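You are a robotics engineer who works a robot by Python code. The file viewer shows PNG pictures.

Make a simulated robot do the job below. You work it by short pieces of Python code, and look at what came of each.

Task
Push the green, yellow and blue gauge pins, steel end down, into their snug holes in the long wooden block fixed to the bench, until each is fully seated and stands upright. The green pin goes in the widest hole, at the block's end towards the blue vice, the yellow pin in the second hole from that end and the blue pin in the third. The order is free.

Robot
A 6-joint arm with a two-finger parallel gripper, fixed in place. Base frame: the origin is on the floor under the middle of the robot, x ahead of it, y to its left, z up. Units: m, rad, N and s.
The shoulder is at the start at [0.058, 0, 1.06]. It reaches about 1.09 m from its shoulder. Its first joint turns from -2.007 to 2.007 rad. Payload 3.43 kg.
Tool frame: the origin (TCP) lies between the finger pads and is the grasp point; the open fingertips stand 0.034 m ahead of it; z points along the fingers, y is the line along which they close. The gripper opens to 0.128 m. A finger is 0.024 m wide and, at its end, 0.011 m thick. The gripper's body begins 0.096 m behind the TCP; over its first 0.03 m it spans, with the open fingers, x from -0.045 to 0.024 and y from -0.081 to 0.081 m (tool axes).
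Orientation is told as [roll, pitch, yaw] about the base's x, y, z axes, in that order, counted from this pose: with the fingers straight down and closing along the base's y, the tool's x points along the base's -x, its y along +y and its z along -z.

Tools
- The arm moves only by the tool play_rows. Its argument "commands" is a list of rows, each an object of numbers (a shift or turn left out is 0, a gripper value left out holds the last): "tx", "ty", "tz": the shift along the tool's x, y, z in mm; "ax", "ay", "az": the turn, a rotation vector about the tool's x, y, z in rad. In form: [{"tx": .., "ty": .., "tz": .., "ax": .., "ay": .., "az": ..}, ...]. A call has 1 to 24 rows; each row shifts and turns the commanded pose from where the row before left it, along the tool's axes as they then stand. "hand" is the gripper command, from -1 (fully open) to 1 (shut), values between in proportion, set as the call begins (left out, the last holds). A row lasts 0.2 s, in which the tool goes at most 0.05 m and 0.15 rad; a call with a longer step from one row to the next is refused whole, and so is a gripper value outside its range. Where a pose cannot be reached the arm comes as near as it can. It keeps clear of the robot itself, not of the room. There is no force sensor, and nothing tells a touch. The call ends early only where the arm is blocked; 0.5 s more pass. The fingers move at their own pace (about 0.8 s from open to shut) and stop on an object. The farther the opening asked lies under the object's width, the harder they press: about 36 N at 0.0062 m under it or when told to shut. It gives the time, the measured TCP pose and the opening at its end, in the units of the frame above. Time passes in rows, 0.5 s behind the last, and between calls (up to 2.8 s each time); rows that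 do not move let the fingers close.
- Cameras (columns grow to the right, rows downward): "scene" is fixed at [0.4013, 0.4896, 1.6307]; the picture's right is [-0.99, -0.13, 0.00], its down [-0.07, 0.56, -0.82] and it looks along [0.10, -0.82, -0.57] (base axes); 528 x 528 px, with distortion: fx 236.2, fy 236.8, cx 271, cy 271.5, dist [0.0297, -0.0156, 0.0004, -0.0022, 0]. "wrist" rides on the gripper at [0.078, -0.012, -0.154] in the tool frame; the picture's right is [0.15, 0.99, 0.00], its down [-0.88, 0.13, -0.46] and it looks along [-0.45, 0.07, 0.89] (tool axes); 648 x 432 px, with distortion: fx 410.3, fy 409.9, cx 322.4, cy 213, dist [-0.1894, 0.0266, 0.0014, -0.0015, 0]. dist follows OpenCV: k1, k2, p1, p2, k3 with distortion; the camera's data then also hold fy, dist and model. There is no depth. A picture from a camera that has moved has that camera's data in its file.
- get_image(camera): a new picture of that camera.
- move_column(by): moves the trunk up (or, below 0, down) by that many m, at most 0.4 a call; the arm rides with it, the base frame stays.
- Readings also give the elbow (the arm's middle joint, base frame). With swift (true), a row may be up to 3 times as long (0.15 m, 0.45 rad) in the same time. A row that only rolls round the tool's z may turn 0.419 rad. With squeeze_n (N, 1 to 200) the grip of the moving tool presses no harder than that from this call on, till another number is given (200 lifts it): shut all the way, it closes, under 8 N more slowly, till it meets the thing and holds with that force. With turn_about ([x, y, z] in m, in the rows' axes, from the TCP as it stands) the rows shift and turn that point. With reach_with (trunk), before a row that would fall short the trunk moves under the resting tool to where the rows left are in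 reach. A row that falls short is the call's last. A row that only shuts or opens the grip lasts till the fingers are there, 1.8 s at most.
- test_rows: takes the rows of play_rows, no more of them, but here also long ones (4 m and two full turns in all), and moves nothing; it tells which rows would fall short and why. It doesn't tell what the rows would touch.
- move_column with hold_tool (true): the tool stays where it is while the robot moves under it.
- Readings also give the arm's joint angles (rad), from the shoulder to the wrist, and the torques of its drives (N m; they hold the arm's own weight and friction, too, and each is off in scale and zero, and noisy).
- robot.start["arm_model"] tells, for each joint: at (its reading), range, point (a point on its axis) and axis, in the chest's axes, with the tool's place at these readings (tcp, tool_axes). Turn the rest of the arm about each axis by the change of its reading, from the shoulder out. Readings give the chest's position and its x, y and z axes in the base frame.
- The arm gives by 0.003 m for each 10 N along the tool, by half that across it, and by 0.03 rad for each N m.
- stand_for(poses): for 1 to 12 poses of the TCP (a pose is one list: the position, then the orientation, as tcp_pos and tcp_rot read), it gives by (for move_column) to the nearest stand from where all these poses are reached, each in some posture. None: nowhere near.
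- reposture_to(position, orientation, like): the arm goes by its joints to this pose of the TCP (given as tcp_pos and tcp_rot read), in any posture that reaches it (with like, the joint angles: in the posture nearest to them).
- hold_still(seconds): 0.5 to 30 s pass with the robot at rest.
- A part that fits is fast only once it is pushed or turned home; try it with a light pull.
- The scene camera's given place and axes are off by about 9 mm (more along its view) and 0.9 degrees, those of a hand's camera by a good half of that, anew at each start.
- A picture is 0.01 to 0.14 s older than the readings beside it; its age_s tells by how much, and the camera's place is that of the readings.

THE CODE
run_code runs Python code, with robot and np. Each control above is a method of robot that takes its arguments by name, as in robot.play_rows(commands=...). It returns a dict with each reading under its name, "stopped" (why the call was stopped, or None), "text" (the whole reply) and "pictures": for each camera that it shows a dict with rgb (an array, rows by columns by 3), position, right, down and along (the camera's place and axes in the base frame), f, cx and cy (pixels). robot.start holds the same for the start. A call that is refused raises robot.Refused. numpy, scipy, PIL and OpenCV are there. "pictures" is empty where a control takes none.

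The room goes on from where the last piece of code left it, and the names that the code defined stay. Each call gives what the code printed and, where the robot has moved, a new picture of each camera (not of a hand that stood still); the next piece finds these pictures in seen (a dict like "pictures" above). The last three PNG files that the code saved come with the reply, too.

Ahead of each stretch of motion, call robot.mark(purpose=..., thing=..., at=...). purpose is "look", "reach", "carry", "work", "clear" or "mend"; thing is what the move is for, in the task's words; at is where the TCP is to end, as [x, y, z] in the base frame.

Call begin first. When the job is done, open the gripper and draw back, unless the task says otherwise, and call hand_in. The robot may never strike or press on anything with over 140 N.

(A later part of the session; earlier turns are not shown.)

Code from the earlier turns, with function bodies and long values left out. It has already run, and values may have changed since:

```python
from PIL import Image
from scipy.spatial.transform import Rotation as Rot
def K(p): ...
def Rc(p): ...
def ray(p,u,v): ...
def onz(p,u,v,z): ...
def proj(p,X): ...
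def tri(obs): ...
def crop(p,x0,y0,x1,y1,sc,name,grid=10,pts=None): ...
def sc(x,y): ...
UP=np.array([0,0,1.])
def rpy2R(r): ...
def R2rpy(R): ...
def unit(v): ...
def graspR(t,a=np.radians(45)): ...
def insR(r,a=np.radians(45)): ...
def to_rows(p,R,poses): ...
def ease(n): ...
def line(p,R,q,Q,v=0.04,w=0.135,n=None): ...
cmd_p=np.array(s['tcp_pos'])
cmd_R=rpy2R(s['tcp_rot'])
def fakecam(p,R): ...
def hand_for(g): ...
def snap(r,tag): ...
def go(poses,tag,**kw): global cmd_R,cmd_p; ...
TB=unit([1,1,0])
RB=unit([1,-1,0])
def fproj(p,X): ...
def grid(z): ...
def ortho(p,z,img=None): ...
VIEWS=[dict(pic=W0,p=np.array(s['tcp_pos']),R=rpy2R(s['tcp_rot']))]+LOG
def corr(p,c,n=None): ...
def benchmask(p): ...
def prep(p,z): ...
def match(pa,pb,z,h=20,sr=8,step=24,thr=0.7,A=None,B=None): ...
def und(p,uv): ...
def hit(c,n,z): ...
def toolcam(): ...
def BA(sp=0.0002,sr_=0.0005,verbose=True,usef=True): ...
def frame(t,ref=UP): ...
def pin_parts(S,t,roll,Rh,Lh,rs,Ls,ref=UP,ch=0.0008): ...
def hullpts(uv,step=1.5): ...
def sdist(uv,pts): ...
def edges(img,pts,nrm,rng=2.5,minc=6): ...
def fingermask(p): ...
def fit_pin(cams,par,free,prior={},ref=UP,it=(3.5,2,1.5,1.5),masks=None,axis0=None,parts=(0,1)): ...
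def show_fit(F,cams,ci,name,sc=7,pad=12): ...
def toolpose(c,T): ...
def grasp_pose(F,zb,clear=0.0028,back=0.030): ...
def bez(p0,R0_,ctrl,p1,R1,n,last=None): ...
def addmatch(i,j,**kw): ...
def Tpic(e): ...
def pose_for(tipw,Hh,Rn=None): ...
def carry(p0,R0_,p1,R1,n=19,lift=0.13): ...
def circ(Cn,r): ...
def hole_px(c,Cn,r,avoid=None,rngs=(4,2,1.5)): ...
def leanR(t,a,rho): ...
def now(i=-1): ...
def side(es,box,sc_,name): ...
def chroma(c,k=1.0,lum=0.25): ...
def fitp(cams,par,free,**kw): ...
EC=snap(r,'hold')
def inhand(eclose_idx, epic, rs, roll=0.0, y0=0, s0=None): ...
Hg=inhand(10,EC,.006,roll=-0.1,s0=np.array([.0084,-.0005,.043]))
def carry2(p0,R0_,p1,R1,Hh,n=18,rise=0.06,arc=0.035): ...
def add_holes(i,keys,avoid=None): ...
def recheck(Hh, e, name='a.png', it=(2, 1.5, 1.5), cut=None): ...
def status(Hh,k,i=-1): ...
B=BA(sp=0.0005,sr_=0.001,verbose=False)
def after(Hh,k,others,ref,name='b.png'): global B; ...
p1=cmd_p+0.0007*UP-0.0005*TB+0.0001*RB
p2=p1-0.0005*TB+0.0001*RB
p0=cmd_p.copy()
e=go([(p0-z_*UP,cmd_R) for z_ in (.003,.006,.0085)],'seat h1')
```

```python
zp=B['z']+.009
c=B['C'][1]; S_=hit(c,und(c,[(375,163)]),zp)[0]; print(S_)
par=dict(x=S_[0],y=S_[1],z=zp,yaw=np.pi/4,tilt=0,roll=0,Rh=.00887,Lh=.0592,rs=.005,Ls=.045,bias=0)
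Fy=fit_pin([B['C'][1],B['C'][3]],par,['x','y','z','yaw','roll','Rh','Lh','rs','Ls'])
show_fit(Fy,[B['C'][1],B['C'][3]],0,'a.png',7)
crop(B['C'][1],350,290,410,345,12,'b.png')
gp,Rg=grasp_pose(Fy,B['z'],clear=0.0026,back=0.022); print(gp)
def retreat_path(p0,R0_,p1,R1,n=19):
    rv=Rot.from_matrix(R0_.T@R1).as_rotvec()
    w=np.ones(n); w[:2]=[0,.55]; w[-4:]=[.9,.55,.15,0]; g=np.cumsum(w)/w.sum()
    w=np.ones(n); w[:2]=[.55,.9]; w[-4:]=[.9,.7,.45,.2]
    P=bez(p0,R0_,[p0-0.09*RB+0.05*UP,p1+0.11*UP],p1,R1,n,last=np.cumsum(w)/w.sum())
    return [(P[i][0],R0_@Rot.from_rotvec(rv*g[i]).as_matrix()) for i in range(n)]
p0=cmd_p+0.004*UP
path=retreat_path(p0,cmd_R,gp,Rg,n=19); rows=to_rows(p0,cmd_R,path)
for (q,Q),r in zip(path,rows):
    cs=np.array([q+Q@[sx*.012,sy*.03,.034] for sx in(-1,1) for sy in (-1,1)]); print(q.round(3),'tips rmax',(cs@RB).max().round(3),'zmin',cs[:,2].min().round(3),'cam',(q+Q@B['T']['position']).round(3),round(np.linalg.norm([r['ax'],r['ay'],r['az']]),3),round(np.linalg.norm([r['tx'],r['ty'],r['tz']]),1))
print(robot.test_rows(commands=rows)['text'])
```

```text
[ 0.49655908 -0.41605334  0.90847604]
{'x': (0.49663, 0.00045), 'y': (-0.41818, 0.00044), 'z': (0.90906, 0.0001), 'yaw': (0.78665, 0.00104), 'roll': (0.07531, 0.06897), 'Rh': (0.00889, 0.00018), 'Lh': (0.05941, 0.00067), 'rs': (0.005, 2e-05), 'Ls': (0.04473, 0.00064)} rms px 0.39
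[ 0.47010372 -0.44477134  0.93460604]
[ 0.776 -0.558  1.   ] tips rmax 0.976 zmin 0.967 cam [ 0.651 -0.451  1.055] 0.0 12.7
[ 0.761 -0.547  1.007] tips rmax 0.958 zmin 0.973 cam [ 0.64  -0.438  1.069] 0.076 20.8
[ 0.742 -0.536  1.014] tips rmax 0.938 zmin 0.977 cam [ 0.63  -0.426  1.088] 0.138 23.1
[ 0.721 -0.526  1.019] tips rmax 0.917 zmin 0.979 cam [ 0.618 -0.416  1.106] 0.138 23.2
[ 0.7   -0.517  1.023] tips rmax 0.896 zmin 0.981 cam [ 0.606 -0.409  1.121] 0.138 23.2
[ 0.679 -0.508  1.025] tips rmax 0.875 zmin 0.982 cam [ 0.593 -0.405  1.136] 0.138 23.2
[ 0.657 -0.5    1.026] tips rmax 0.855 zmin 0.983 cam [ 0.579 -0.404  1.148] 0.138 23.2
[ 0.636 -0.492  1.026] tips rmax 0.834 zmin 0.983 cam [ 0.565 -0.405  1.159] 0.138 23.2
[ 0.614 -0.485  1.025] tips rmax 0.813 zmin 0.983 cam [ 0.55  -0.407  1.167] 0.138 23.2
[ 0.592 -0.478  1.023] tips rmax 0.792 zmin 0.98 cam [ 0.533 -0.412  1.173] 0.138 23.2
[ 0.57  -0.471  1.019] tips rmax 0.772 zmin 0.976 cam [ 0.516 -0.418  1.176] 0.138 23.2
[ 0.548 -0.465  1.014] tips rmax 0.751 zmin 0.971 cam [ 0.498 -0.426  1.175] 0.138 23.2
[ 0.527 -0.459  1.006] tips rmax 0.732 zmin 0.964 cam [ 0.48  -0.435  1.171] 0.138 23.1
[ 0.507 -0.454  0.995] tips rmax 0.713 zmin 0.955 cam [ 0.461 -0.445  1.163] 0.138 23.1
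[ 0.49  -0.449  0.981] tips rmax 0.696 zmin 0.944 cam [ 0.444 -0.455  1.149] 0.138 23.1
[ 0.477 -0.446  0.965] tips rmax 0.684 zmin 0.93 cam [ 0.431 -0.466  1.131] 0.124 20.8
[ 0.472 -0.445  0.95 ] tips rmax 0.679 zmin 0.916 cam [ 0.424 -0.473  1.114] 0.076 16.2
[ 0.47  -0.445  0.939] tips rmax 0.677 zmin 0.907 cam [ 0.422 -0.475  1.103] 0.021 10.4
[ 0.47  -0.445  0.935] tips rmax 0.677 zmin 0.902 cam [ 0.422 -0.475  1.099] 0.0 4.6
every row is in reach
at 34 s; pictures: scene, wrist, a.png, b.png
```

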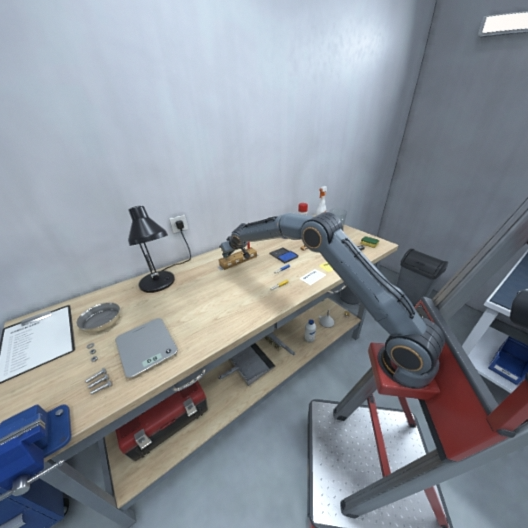

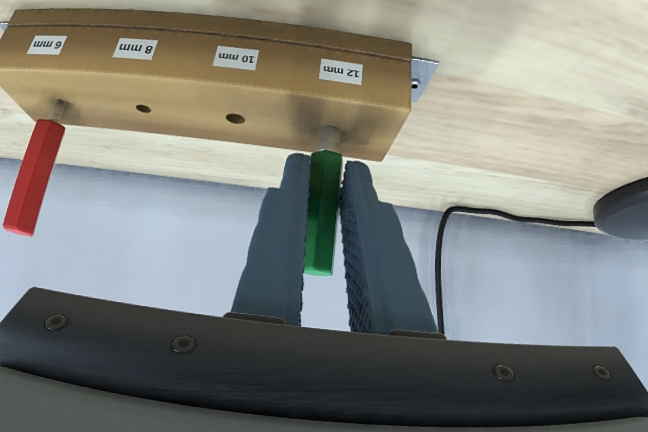

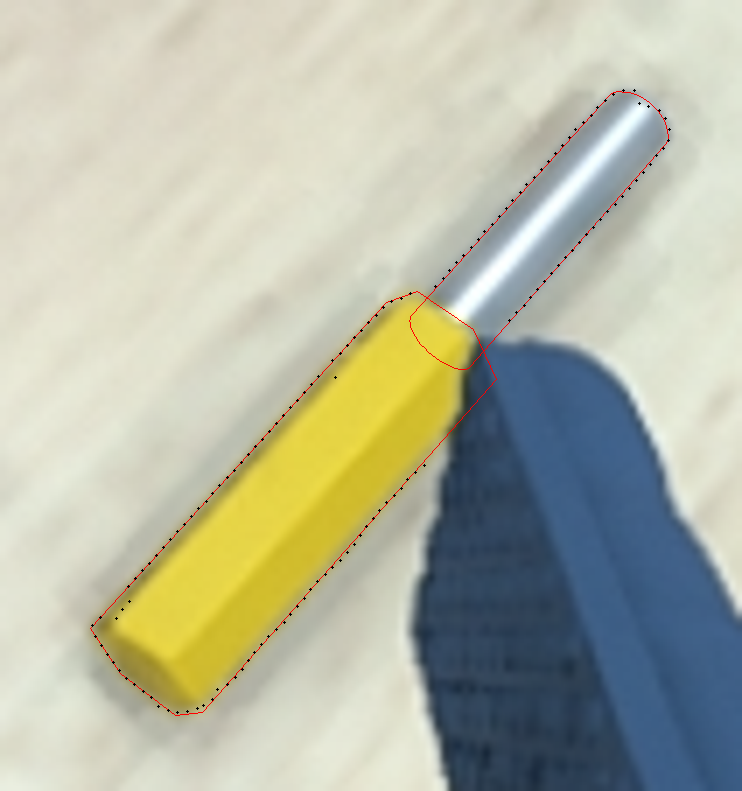

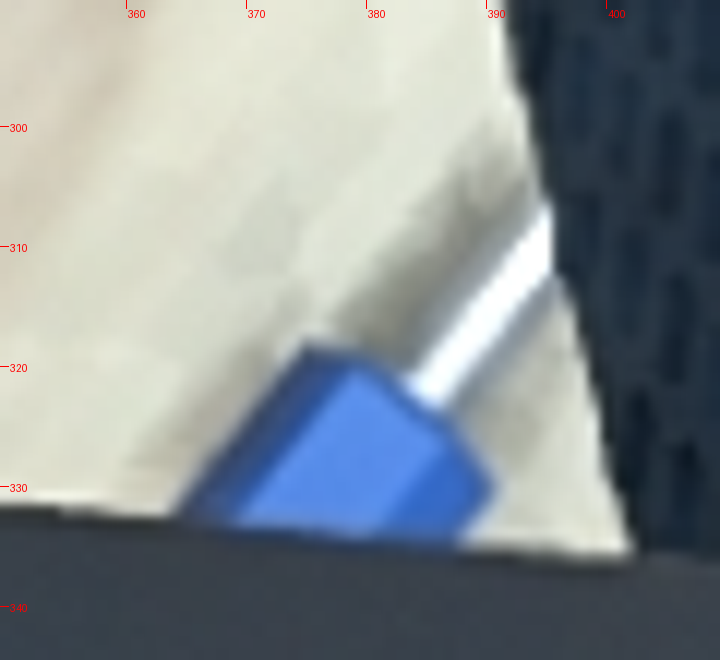

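```python
robot.mark(purpose='clear',thing='green gauge pin',at=(cmd_p-0.04*RB+0.015*UP).tolist())
e=go([(cmd_p+0.003*UP,cmd_R)],'release g',hand=hand_for(0.034)); ER=e
if e['gap']>0.028:
    robot.mark(purpose='reach',thing='yellow gauge pin',at=gp.tolist())
    e=go(retreat_path(cmd_p,cmd_R,gp,Rg,n=19),'at y'); VIEWS.append(e)
Image.fromarray(ER['pic']['rgb']).save('a.png')
```

```text
release g 20 stopped None t 34.8 pos [0.7852, -0.566, 0.9924] err mm [ 0.3 -0.1 -0.6] rot err [ 0.0016 -0.0008 -0.0014] gap 0.0343
 q [0.632, 0.86, 0.0, 1.129, -0.29, 0.386, 0.38] tau [0.19, -38.36, -0.15, -11.79, 0.0, -1.01, 0.07]
at y 21 stopped None t 39.1 pos [0.471, -0.4453, 0.9325] err mm [ 0.9 -0.5 -2.1] rot err [-0.0049 -0.0001  0.0014] gap 0.0343
 q [1.103, 0.684, 0.0, 1.613, 0.78, 1.26, 0.838] tau [0.15, -31.62, -0.13, -9.42, 0.7, 0.46, 0.15]
at 39 s; pictures: scene, wrist, a.png
```

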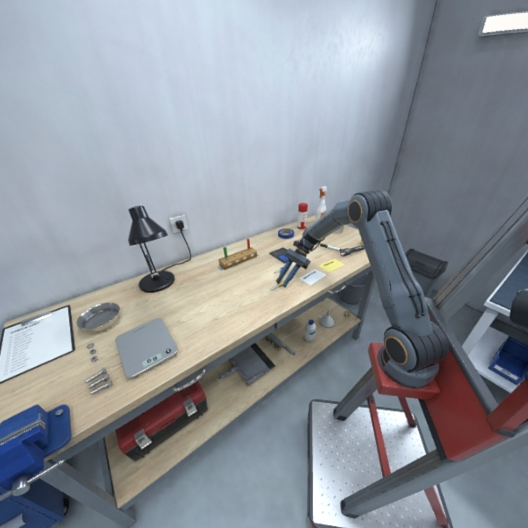

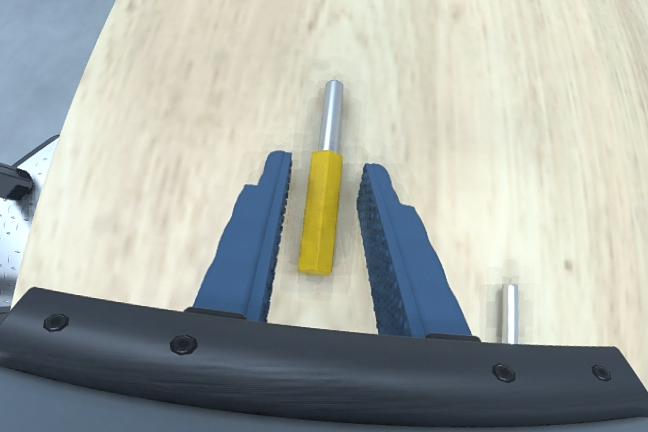

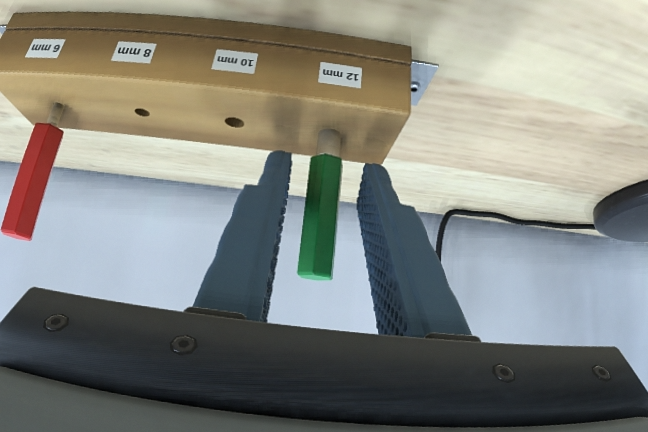

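```python
i=len(VIEWS)-1; addmatch(1,i); addmatch(2,i); addmatch(3,i); B=BA(sp=0.0005,sr_=0.001,verbose=False)
c=B['C'][i]; p_,R_=now(); zp=B['z']+.009
Fy=fit_pin([B['C'][1],c],Fy['par'],['x','y','z','yaw','roll','Rh','Lh','rs','Ls'])
print(B['z'],'S in tool',R_.T@(Fy['S']-p_),'t',R_.T@Fy['t'],'corner z',(p_+R_@[-.012,0,.034])[2]-B['z'])
S_=hit(B['C'][1],und(c,[(382,326)]),zp)[0]
par=dict(x=S_[0],y=S_[1],z=zp,yaw=np.pi/4,tilt=0,roll=0,Rh=.00887,Lh=.0592,rs=.004,Ls=.045,bias=0)
m1=np.ones((432,648),bool); m1[300:330,355:394]=False; m2=np.ones((432,648),bool); m2[270:340,490:530]=False
Fb=fit_pin([B['C'][1],c],par,['x','y','yaw'],masks=[m1,m2]); show_fit(Fb,[B['C'][1],c],1,'a.png',4); show_fit(Fb,[B['C'][1],c],0,'b.png',7)
```

```text
1 18 71 (array([-1.09, -0.11]), array([0.27, 0.67]))
2 18 43 (array([-1.22,  0.63]), array([0.36, 0.74]))
3 18 36 (array([-1.24, -0.56]), array([0.28, 0.65]))
{'x': (0.49604, 0.00017), 'y': (-0.41871, 0.00013), 'z': (0.90949, 0.00035), 'yaw': (0.78817, 0.00055), 'roll': (0.00284, 0.01668), 'Rh': (0.00901, 7e-05), 'Lh': (0.05892, 0.00018), 'rs': (0.00494, 3e-05), 'Ls': (0.04535, 0.00018)} rms px 0.45
0.8994217072102997 S in tool [ 0.00877362 -0.00042103  0.04236511] t [7.08856413e-01 4.66438911e-04 7.05352656e-01] corner z 0.0013511656594233923
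{'x': (0.49659, 0.0001), 'y': (-0.56016, 0.0001), 'yaw': (0.77891, 0.00293)} rms px 0.47
at 39 s; pictures: a.png, b.png
```

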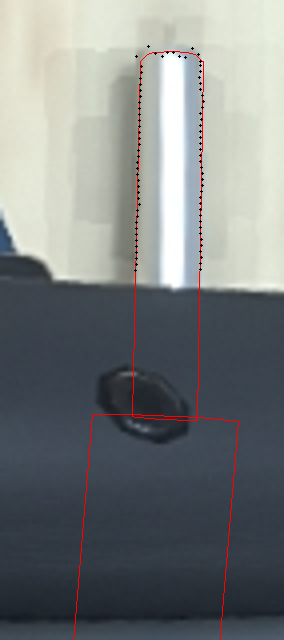

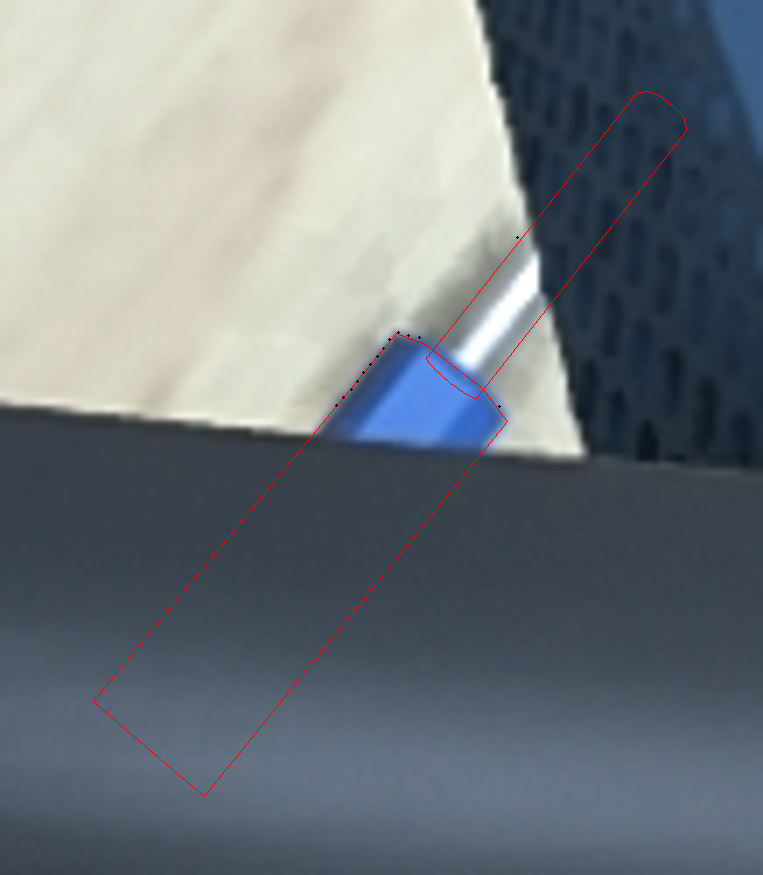

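```python
e=go([(cmd_p,cmd_R)],'close y',hand=1.0); EY=e; VIEWS.append(e)
i=len(VIEWS)-1; addmatch(i-1,i); addmatch(1,i); B=BA(sp=0.0005,sr_=0.001,verbose=False)
Hy=inhand(i,EY,.005,roll=0,s0=np.array([.0088,-.0002,.0424]))
```

```text
close y 22 stopped None t 39.8 pos [0.471, -0.446, 0.9339] err mm [ 0.9 -1.2 -0.7] rot err [-0.0049 -0.0001  0.0014] gap 0.0166
 q [1.103, 0.684, 0.0, 1.613, 0.78, 1.26, 0.84] tau [0.06, -32.03, -0.02, -9.24, 0.81, 0.61, 0.15]
18 19 119 (array([0.71, 0.91]), array([0.18, 0.18]))
1 19 77 (array([0.71, 0.83]), array([0.21, 0.22]))
{'x': (0.49713, 0.0001), 'y': (-0.4187, 0.00012), 'yaw': (0.78446, 0.00122), 'roll': (0.12056, 0.03166), 'Lh': (0.05972, 0.00017), 'Ls': (0.04519, 0.00019)} rms px 0.66
{'x': (0.49738, 8e-05), 'y': (-0.41863, 7e-05), 'yaw': (0.78451, 0.00156), 'rs': (0.00482, 3e-05)} rms px 0.38
tip rgb/chroma in tool [4.04795790e-02 9.75102904e-05 7.60077149e-02] [0.0406399  0.00022289 0.0761677 ] t [0.7086631  0.00452276 0.70553254]
at 40 s; pictures: scene, wrist, a.png, b.png
```

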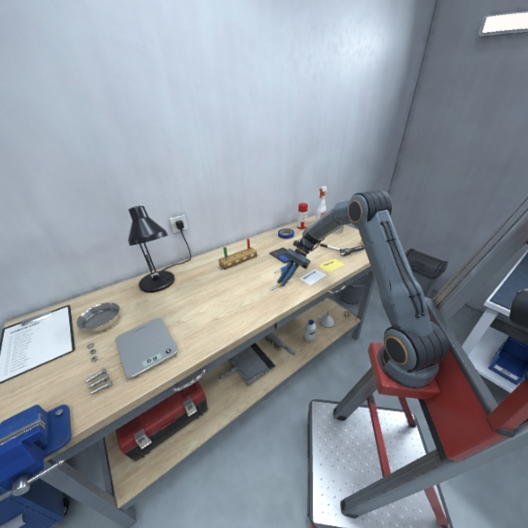

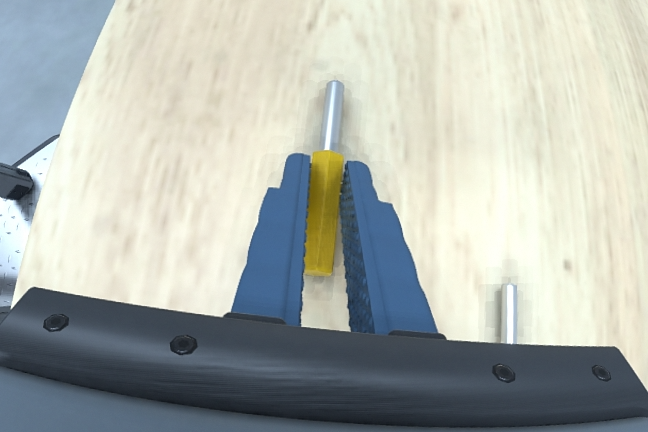

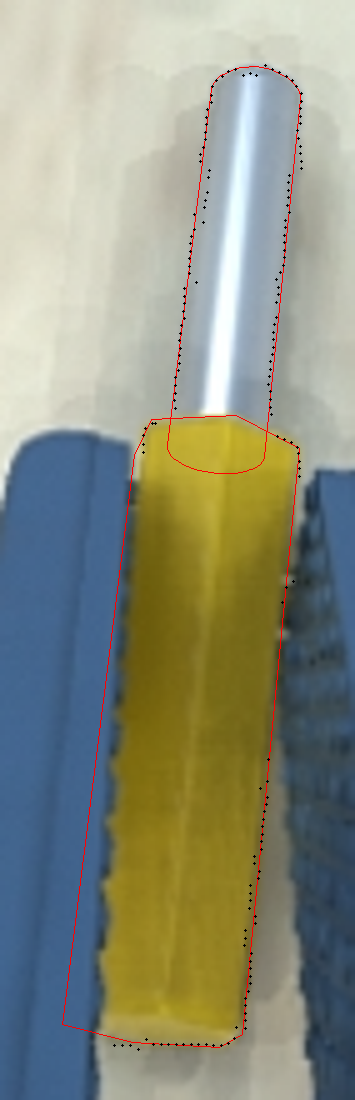

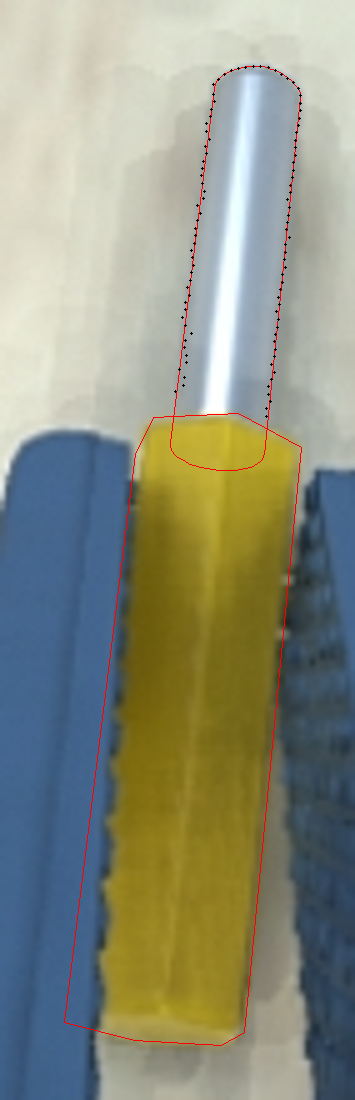

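```python
Hy['t']=unit([Hy['t'][0],0.002,Hy['t'][2]])
pA,RA=pose_for(B['X']['h2']+0.008*UP,Hy)
path=carry2(cmd_p,cmd_R,pA,RA,Hy,n=18,rise=0.08,arc=0.06); rows=to_rows(cmd_p,cmd_R,path)
for (q,Q),r in zip(path,rows):
    tp=q+Q@Hy['tip']; print(q.round(3),'tip t,r,z',(tp@TB).round(3),(tp@RB).round(3),tp[2].round(3),round(np.linalg.norm([r['ax'],r['ay'],r['az']]),3),round(np.linalg.norm([r['tx'],r['ty'],r['tz']]),1))
tr=robot.test_rows(commands=rows)['text']; print(tr)
```

```text
[ 0.475 -0.448  0.952] tip t,r,z 0.101 0.651 0.925 0.057 18.8
[ 0.488 -0.459  0.973] tip t,r,z 0.101 0.665 0.94 0.107 26.3
[ 0.507 -0.472  0.991] tip t,r,z 0.101 0.684 0.951 0.126 28.8
[ 0.526 -0.485  1.005] tip t,r,z 0.101 0.705 0.96 0.126 27.8
[ 0.546 -0.498  1.018] tip t,r,z 0.102 0.726 0.967 0.126 26.9
[ 0.565 -0.511  1.029] tip t,r,z 0.102 0.748 0.972 0.126 25.9
[ 0.585 -0.523  1.039] tip t,r,z 0.102 0.771 0.977 0.126 24.9
[ 0.605 -0.534  1.047] tip t,r,z 0.103 0.793 0.98 0.126 23.9
[ 0.624 -0.544  1.054] tip t,r,z 0.103 0.815 0.982 0.126 23.0
[ 0.643 -0.554  1.059] tip t,r,z 0.104 0.838 0.984 0.126 22.0
[ 0.661 -0.563  1.063] tip t,r,z 0.104 0.86 0.984 0.126 21.1
[ 0.679 -0.572  1.066] tip t,r,z 0.104 0.883 0.984 0.126 20.2
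[ 0.697 -0.581  1.066] tip t,r,z 0.105 0.906 0.983 0.126 19.5
[ 0.714 -0.589  1.064] tip t,r,z 0.105 0.928 0.98 0.126 18.8
[ 0.73  -0.597  1.06 ] tip t,r,z 0.105 0.95 0.975 0.126 18.4
[ 0.742 -0.601  1.052] tip t,r,z 0.106 0.968 0.967 0.126 15.4
[ 0.749 -0.602  1.04 ] tip t,r,z 0.106 0.978 0.957 0.107 13.0
[ 0.75  -0.6    1.032] tip t,r,z 0.106 0.98 0.95 0.057 8.6
every row is in reach
at 40 s; pictures: scene, wrist
```

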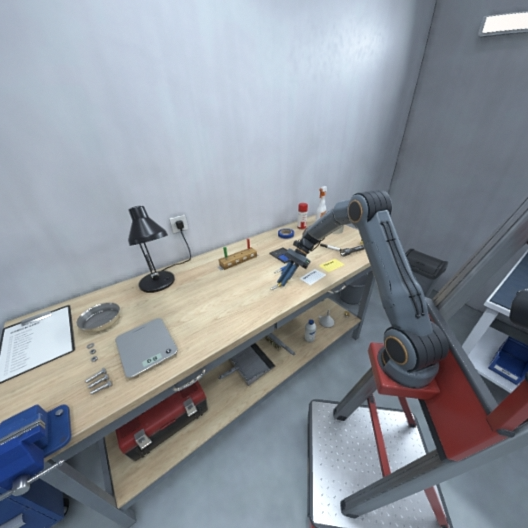

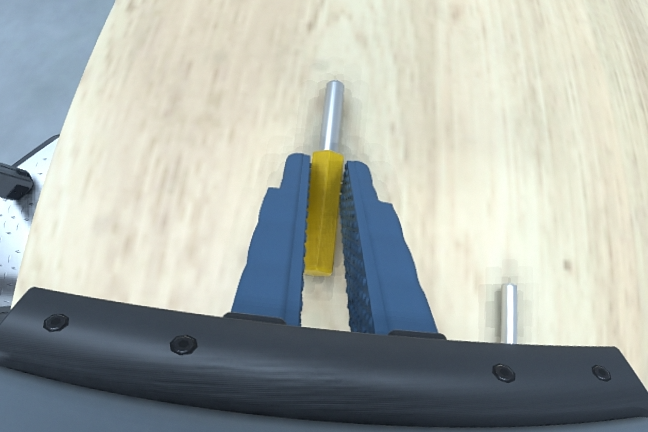

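```python
robot.mark(purpose='carry',thing='yellow gauge pin',at=pA.tolist())
e=go(path,'over h2'); VIEWS.append(e); IY=len(VIEWS)-1
if e['gap']>0.01:
    i=IY; add_holes(i,['h3']); 
    c=corr(e['pic'],B['c']); v0=fproj(c,B['X']['h2'])[1]
    add_holes(i,['h2'],avoid=lambda P:P[:,1]<v0+1.5)
    addmatch(12,i); addmatch(5,i); addmatch(6,i,h=16,step=16)
    B=BA(sp=0.0005,sr_=0.001,verbose=False)
    F=recheck(Hy,e); status(Hy,'h2'); status(dict(Hy,tip=F['tip'],t=F['t']),'h2')
    side([EY,e],(285,55,365,290),4,'b.png')
```

```text
over h2 23 stopped None t 43.9 pos [0.7513, -0.5999, 1.03] err mm [ 1.5  0.5 -2.1] rot err [-0.0043  0.0009  0.0007] gap 0.0166
 q [0.695, 0.81, 0.0, 1.127, -0.169, 0.422, 0.215] tau [-0.11, -37.67, -0.05, -12.5, 0.0, -1.21, 0.12]
h3 [1.68 0.85] 4.07 0.12 53
h2 [1.59 0.84] 5.06 0.09 36
12 20 33 (array([1.06, 0.42]), array([0.22, 0.15]))
5 20 29 (array([1.05, 0.42]), array([0.21, 0.16]))
6 20 89 (array([1.07, 0.41]), array([0.27, 0.09]))
{'x': (0.00907, 0.00016), 'y': (1e-05, 6e-05), 'yaw': (0.00245, 0.00255), 'rs': (0.00493, 3e-05)} rms px 0.55
tip shift mm [ 0.32 -0.1  -0.  ] t [0.7087 0.0025 0.7055]
tip - hole: along block 1.05  outward 0.60  up 7.11 mm  lean mrad: -3.9 2.4
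tip - hole: along block 0.94  outward 0.37  up 6.88 mm  lean mrad: -3.4 2.4
at 44 s; pictures: scene, wrist, a.png, b.png
```

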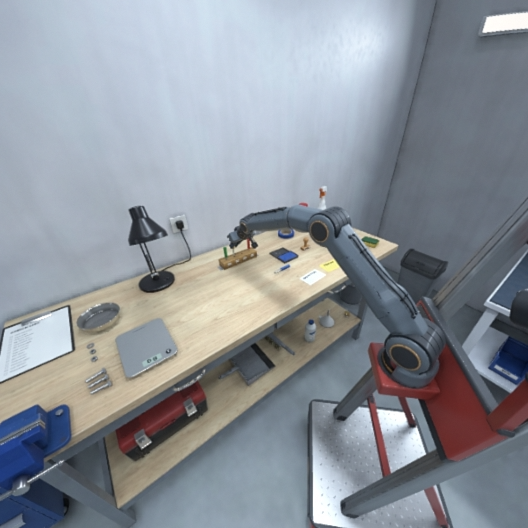

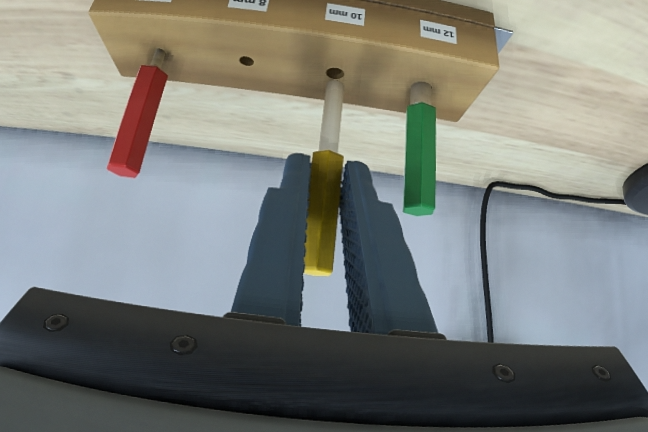

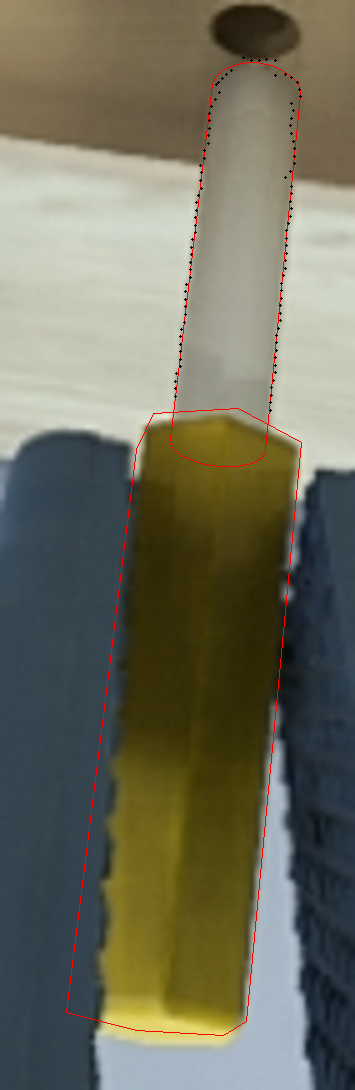

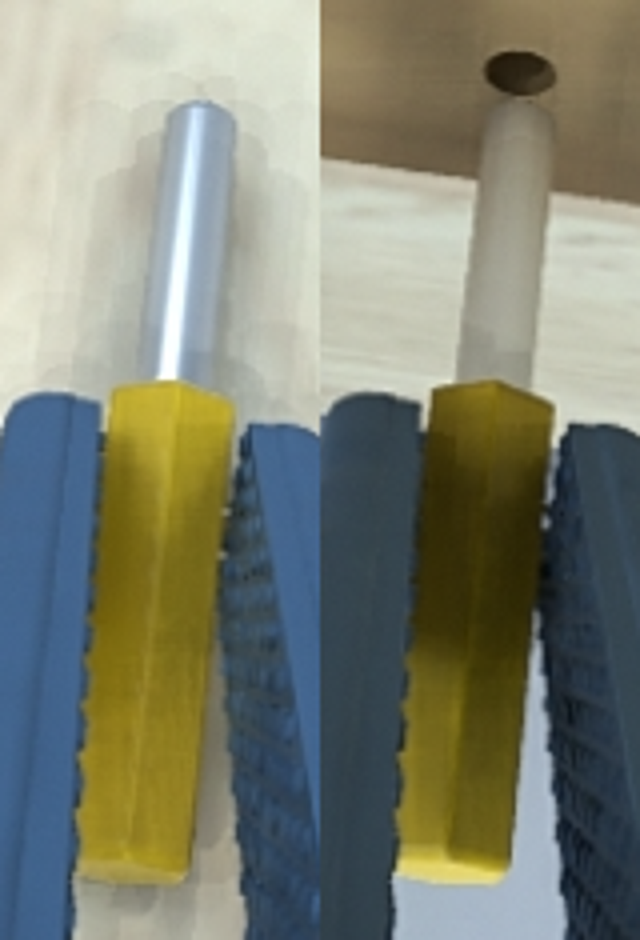

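```python
d,t=status(Hy,'h2')
p1=cmd_p-0.0010*TB-0.0005*RB
robot.mark(purpose='work',thing='yellow gauge pin',at=(p1-0.037*UP).tolist())
e=go([(p1-0.003*UP,cmd_R),(p1-0.0062*UP,cmd_R),(p1-0.0086*UP,cmd_R)],'enter h2'); VIEWS.append(e)
after(Hy,'h2',['h3'],12)
```

```text
tip - hole: along block 1.05  outward 0.60  up 7.11 mm  lean mrad: -3.9 2.4
enter h2 24 stopped None t 44.8 pos [0.7502, -0.6013, 1.024] err mm [ 1.4 -0.6  0.5] rot err [-0.0038  0.0004 -0.0006] gap 0.0166
 q [0.696, 0.813, 0.0, 1.14, -0.173, 0.405, 0.22] tau [0.4, -35.1, 0.03, -10.05, 0.01, -0.72, 0.09]
h3 [0.45 0.77] 4.08 0.12 53
20 21 38 (array([0.32, 0.36]), array([0.2 , 0.22]))
12 21 29 (array([0.26, 0.31]), array([0.12, 0.12]))
tip - hole: along block -0.71  outward 0.39  up -0.07 mm  lean mrad: -2.7 3.2
at 45 s; pictures: scene, wrist, b.png
```

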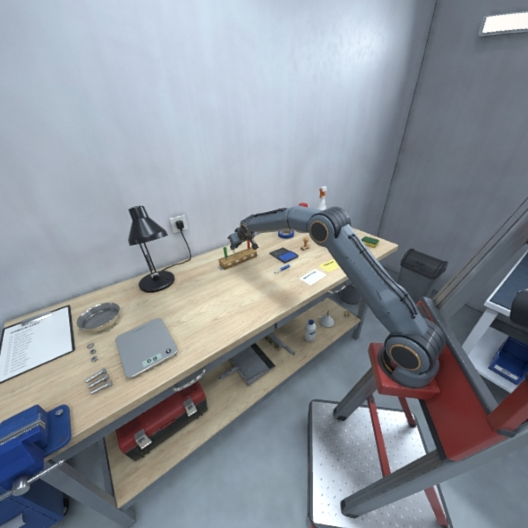

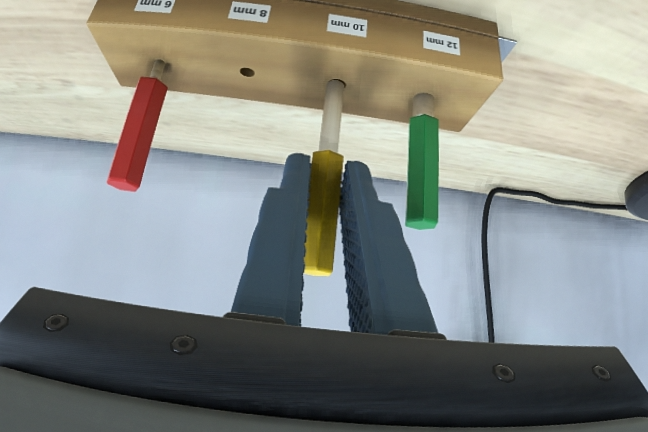

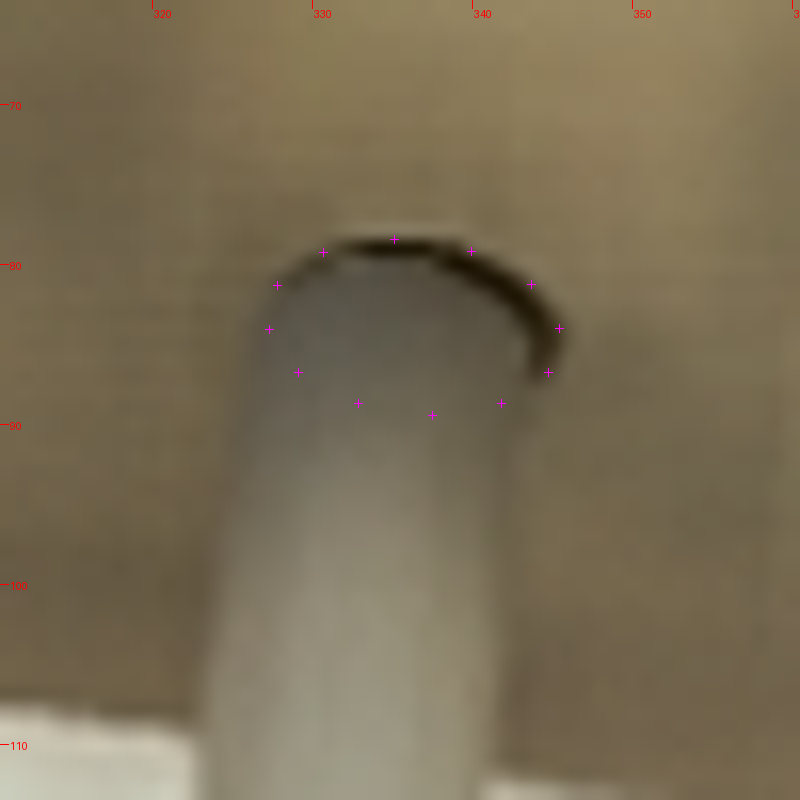

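```python
p1=cmd_p+0.0003*TB-0.0002*RB; p2=p1+0.0003*TB-0.0002*RB
e=go([(p1,cmd_R),(p2,cmd_R)],'slide h2'); VIEWS.append(e)
after(Hy,'h2',['h3'],12)
```

```text
slide h2 25 stopped None t 45.4 pos [0.7501, -0.6012, 1.0239] err mm [ 1.2 -1.2  0.4] rot err [-0.0059 -0.0018 -0.0016] gap 0.0166
 q [0.696, 0.812, 0.0, 1.143, -0.175, 0.401, 0.222] tau [-0.85, -35.77, -0.03, -10.53, 0.24, -0.46, 0.08]
h3 [-0.17  0.03] 4.1 0.12 54
21 22 39 (array([0.13, 0.08]), array([0.24, 0.12]))
12 22 29 (array([0.17, 0.14]), array([0.2 , 0.07]))
tip - hole: along block -0.65  outward 0.35  up -0.08 mm  lean mrad: -2.9 4.6
at 45 s; pictures: scene, wrist, b.png
```

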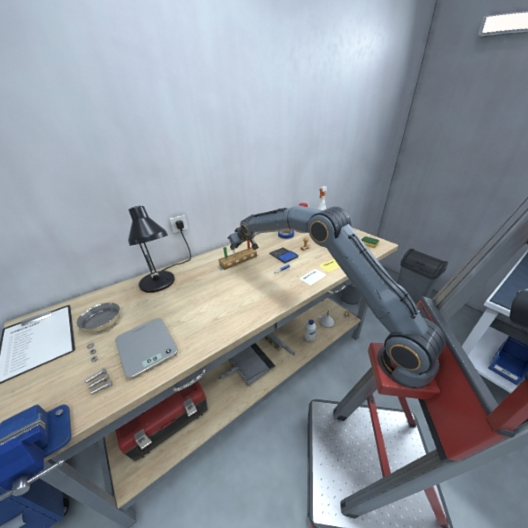

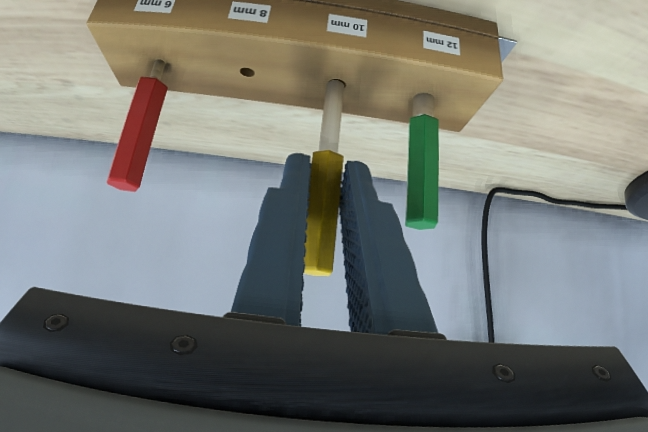

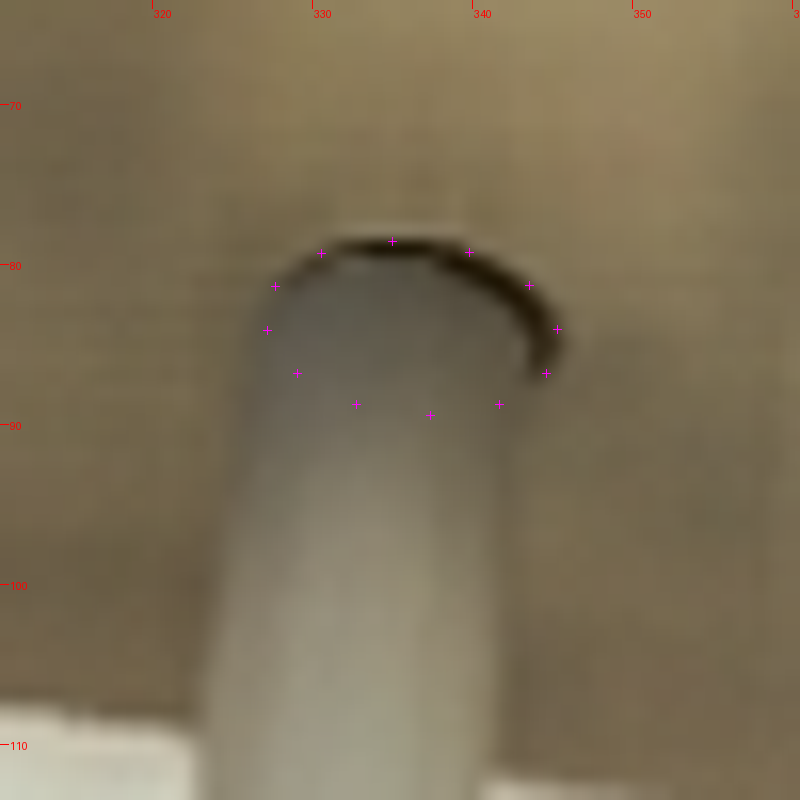

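```python
p1=cmd_p+0.0002*TB-0.0001*RB+0.0006*UP; p2=p1+0.0002*TB-0.0001*RB
e=go([(p1,cmd_R),(p2,cmd_R)],'slide h2'); VIEWS.append(e)
after(Hy,'h2',['h3'],12)
```

```text
slide h2 26 stopped None t 45.9 pos [0.75, -0.6008, 1.0239] err mm [ 1.  -1.2 -0.2] rot err [-0.0064 -0.0013 -0.0003] gap 0.0166
 q [0.696, 0.81, 0.0, 1.145, -0.178, 0.4, 0.225] tau [-0.17, -34.99, 0.04, -10.18, 0.11, -0.38, 0.13]
h3 [-0.4  -0.01] 4.07 0.08 53
22 23 39 (array([-0.02,  0.11]), array([0.16, 0.12]))
12 23 29 (array([0.03, 0.13]), array([0.16, 0.08]))
tip - hole: along block -0.46  outward 0.03  up -0.05 mm  lean mrad: -4.1 5.6
at 46 s; pictures: scene, wrist, b.png
```

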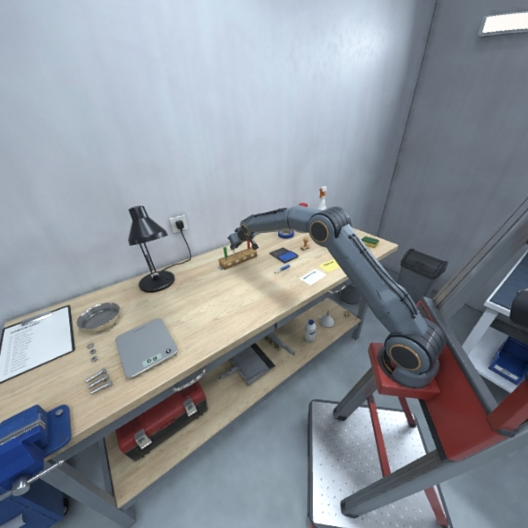

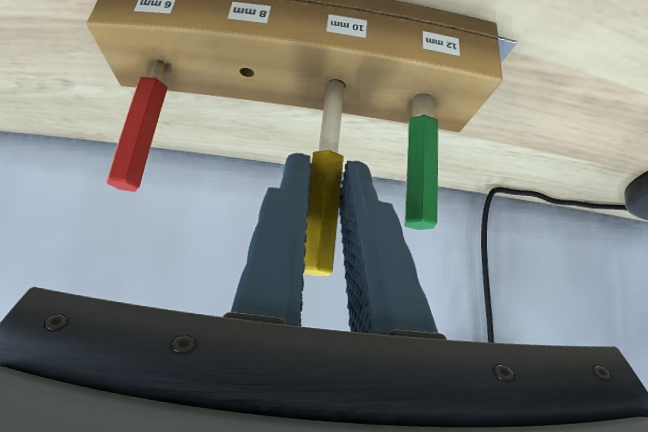

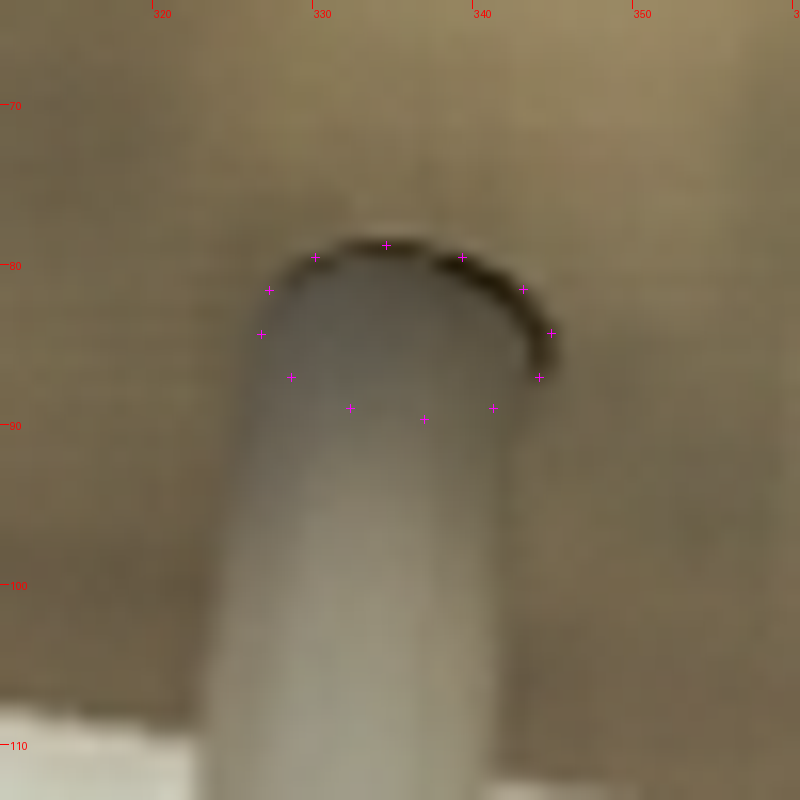

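```python
p1=cmd_p+0.00035*TB; p2=p1+0.00035*TB
e=go([(p1,cmd_R),(p2,cmd_R)],'slide h2'); VIEWS.append(e)
after(Hy,'h2',['h3'],12)
```

```text
slide h2 27 stopped None t 46.6 pos [0.7502, -0.5989, 1.0217] err mm [ 0.7  0.2 -2.4] rot err [-0.006   0.0011 -0.0017] gap 0.0166
 q [0.695, 0.813, 0.0, 1.143, -0.183, 0.403, 0.229] tau [-0.86, -38.09, -0.06, -12.61, 0.22, -1.03, 0.14]
h3 [ 2.52 -0.98] 4.08 0.12 53
23 24 41 (array([ 0.91, -1.74]), array([0.7 , 0.26]))
12 24 31 (array([ 0.85, -1.85]), array([0.33, 0.21]))
tip - hole: along block 0.38  outward 0.07  up -2.19 mm  lean mrad: -6.0 2.3
at 47 s; pictures: scene, wrist, b.png
```

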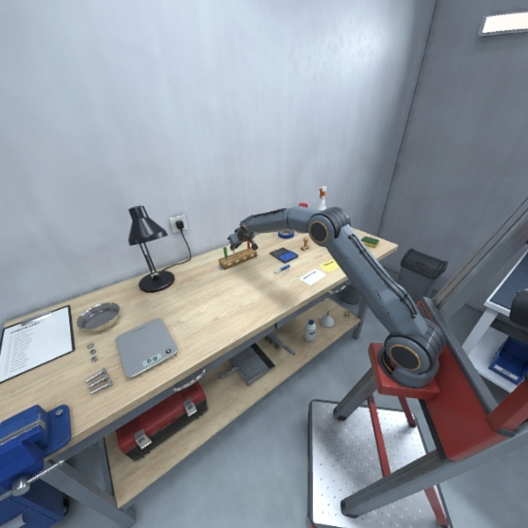

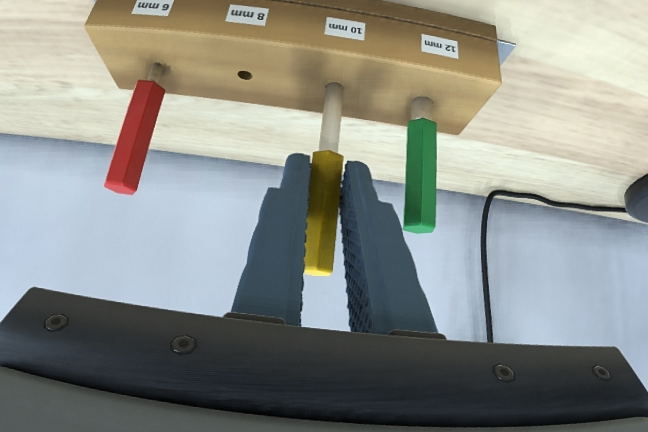

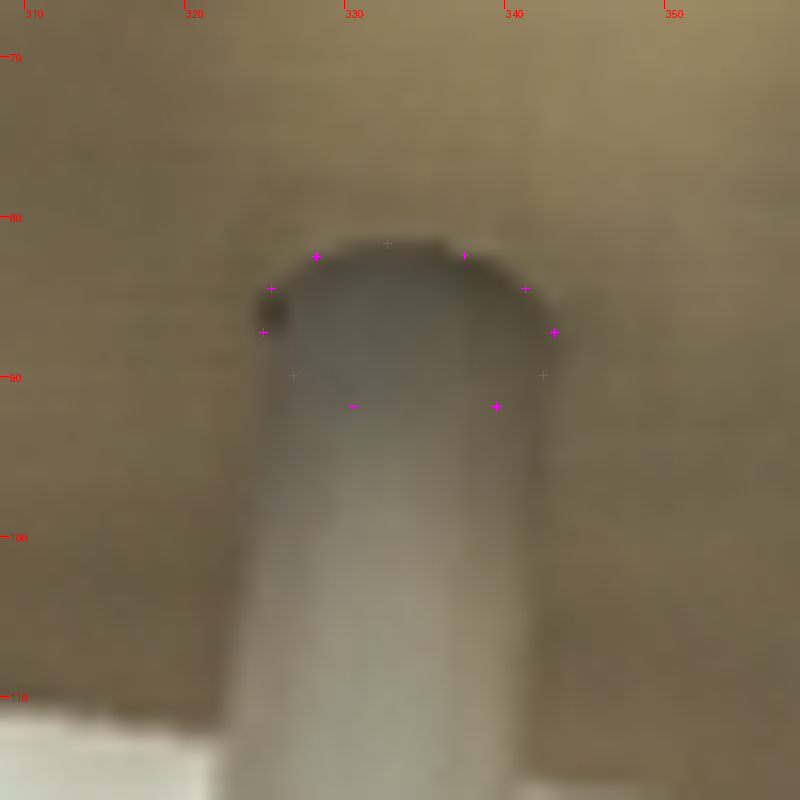

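```python
def push_home(Hh,k,tag,lat):
    d,t=status(Hh,k)
    ax=np.cross(t,-UP)*0.6; Rn=Rot.from_rotvec(ax).as_matrix()@cmd_R
    p0=cmd_p+cmd_R@Hh['tip']-Rn@Hh['tip']+lat
    D=0.030+d[2]+0.0048
    e=go([(p0-f*D*UP,Rn) for f in (.08,.24,.42,.6,.76,.87,.95,1)],tag); VIEWS.append(e); return e
e=push_home(Hy,'h2','seat h2',-0.0005*TB)
after(Hy,'h2',['h3'],12)
side([EY,e],(285,55,365,290),4,'a.png')
```

```text
tip - hole: along block 0.38  outward 0.07  up -2.19 mm  lean mrad: -6.0 2.3
seat h2 28 stopped None t 48.2 pos [0.7501, -0.6002, 0.9934] err mm [ 1.  -0.5  1.9] rot err [-0.0128  0.0004 -0.0034] gap 0.0166
 q [0.695, 0.838, 0.0, 1.171, -0.209, 0.347, 0.258] tau [-0.96, -33.37, 0.14, -8.97, 0.19, -0.28, 0.15]
h3 [0.47 0.24] 4.05 0.12 53
24 25 29 (array([0.65, 0.9 ]), array([0.28, 0.32]))
12 25 23 (array([0.72, 1.06]), array([0.24, 0.22]))
tip - hole: along block 0.24  outward 0.46  up -30.26 mm  lean mrad: -3.8 7.8
at 48 s; pictures: scene, wrist, b.png, a.png
```

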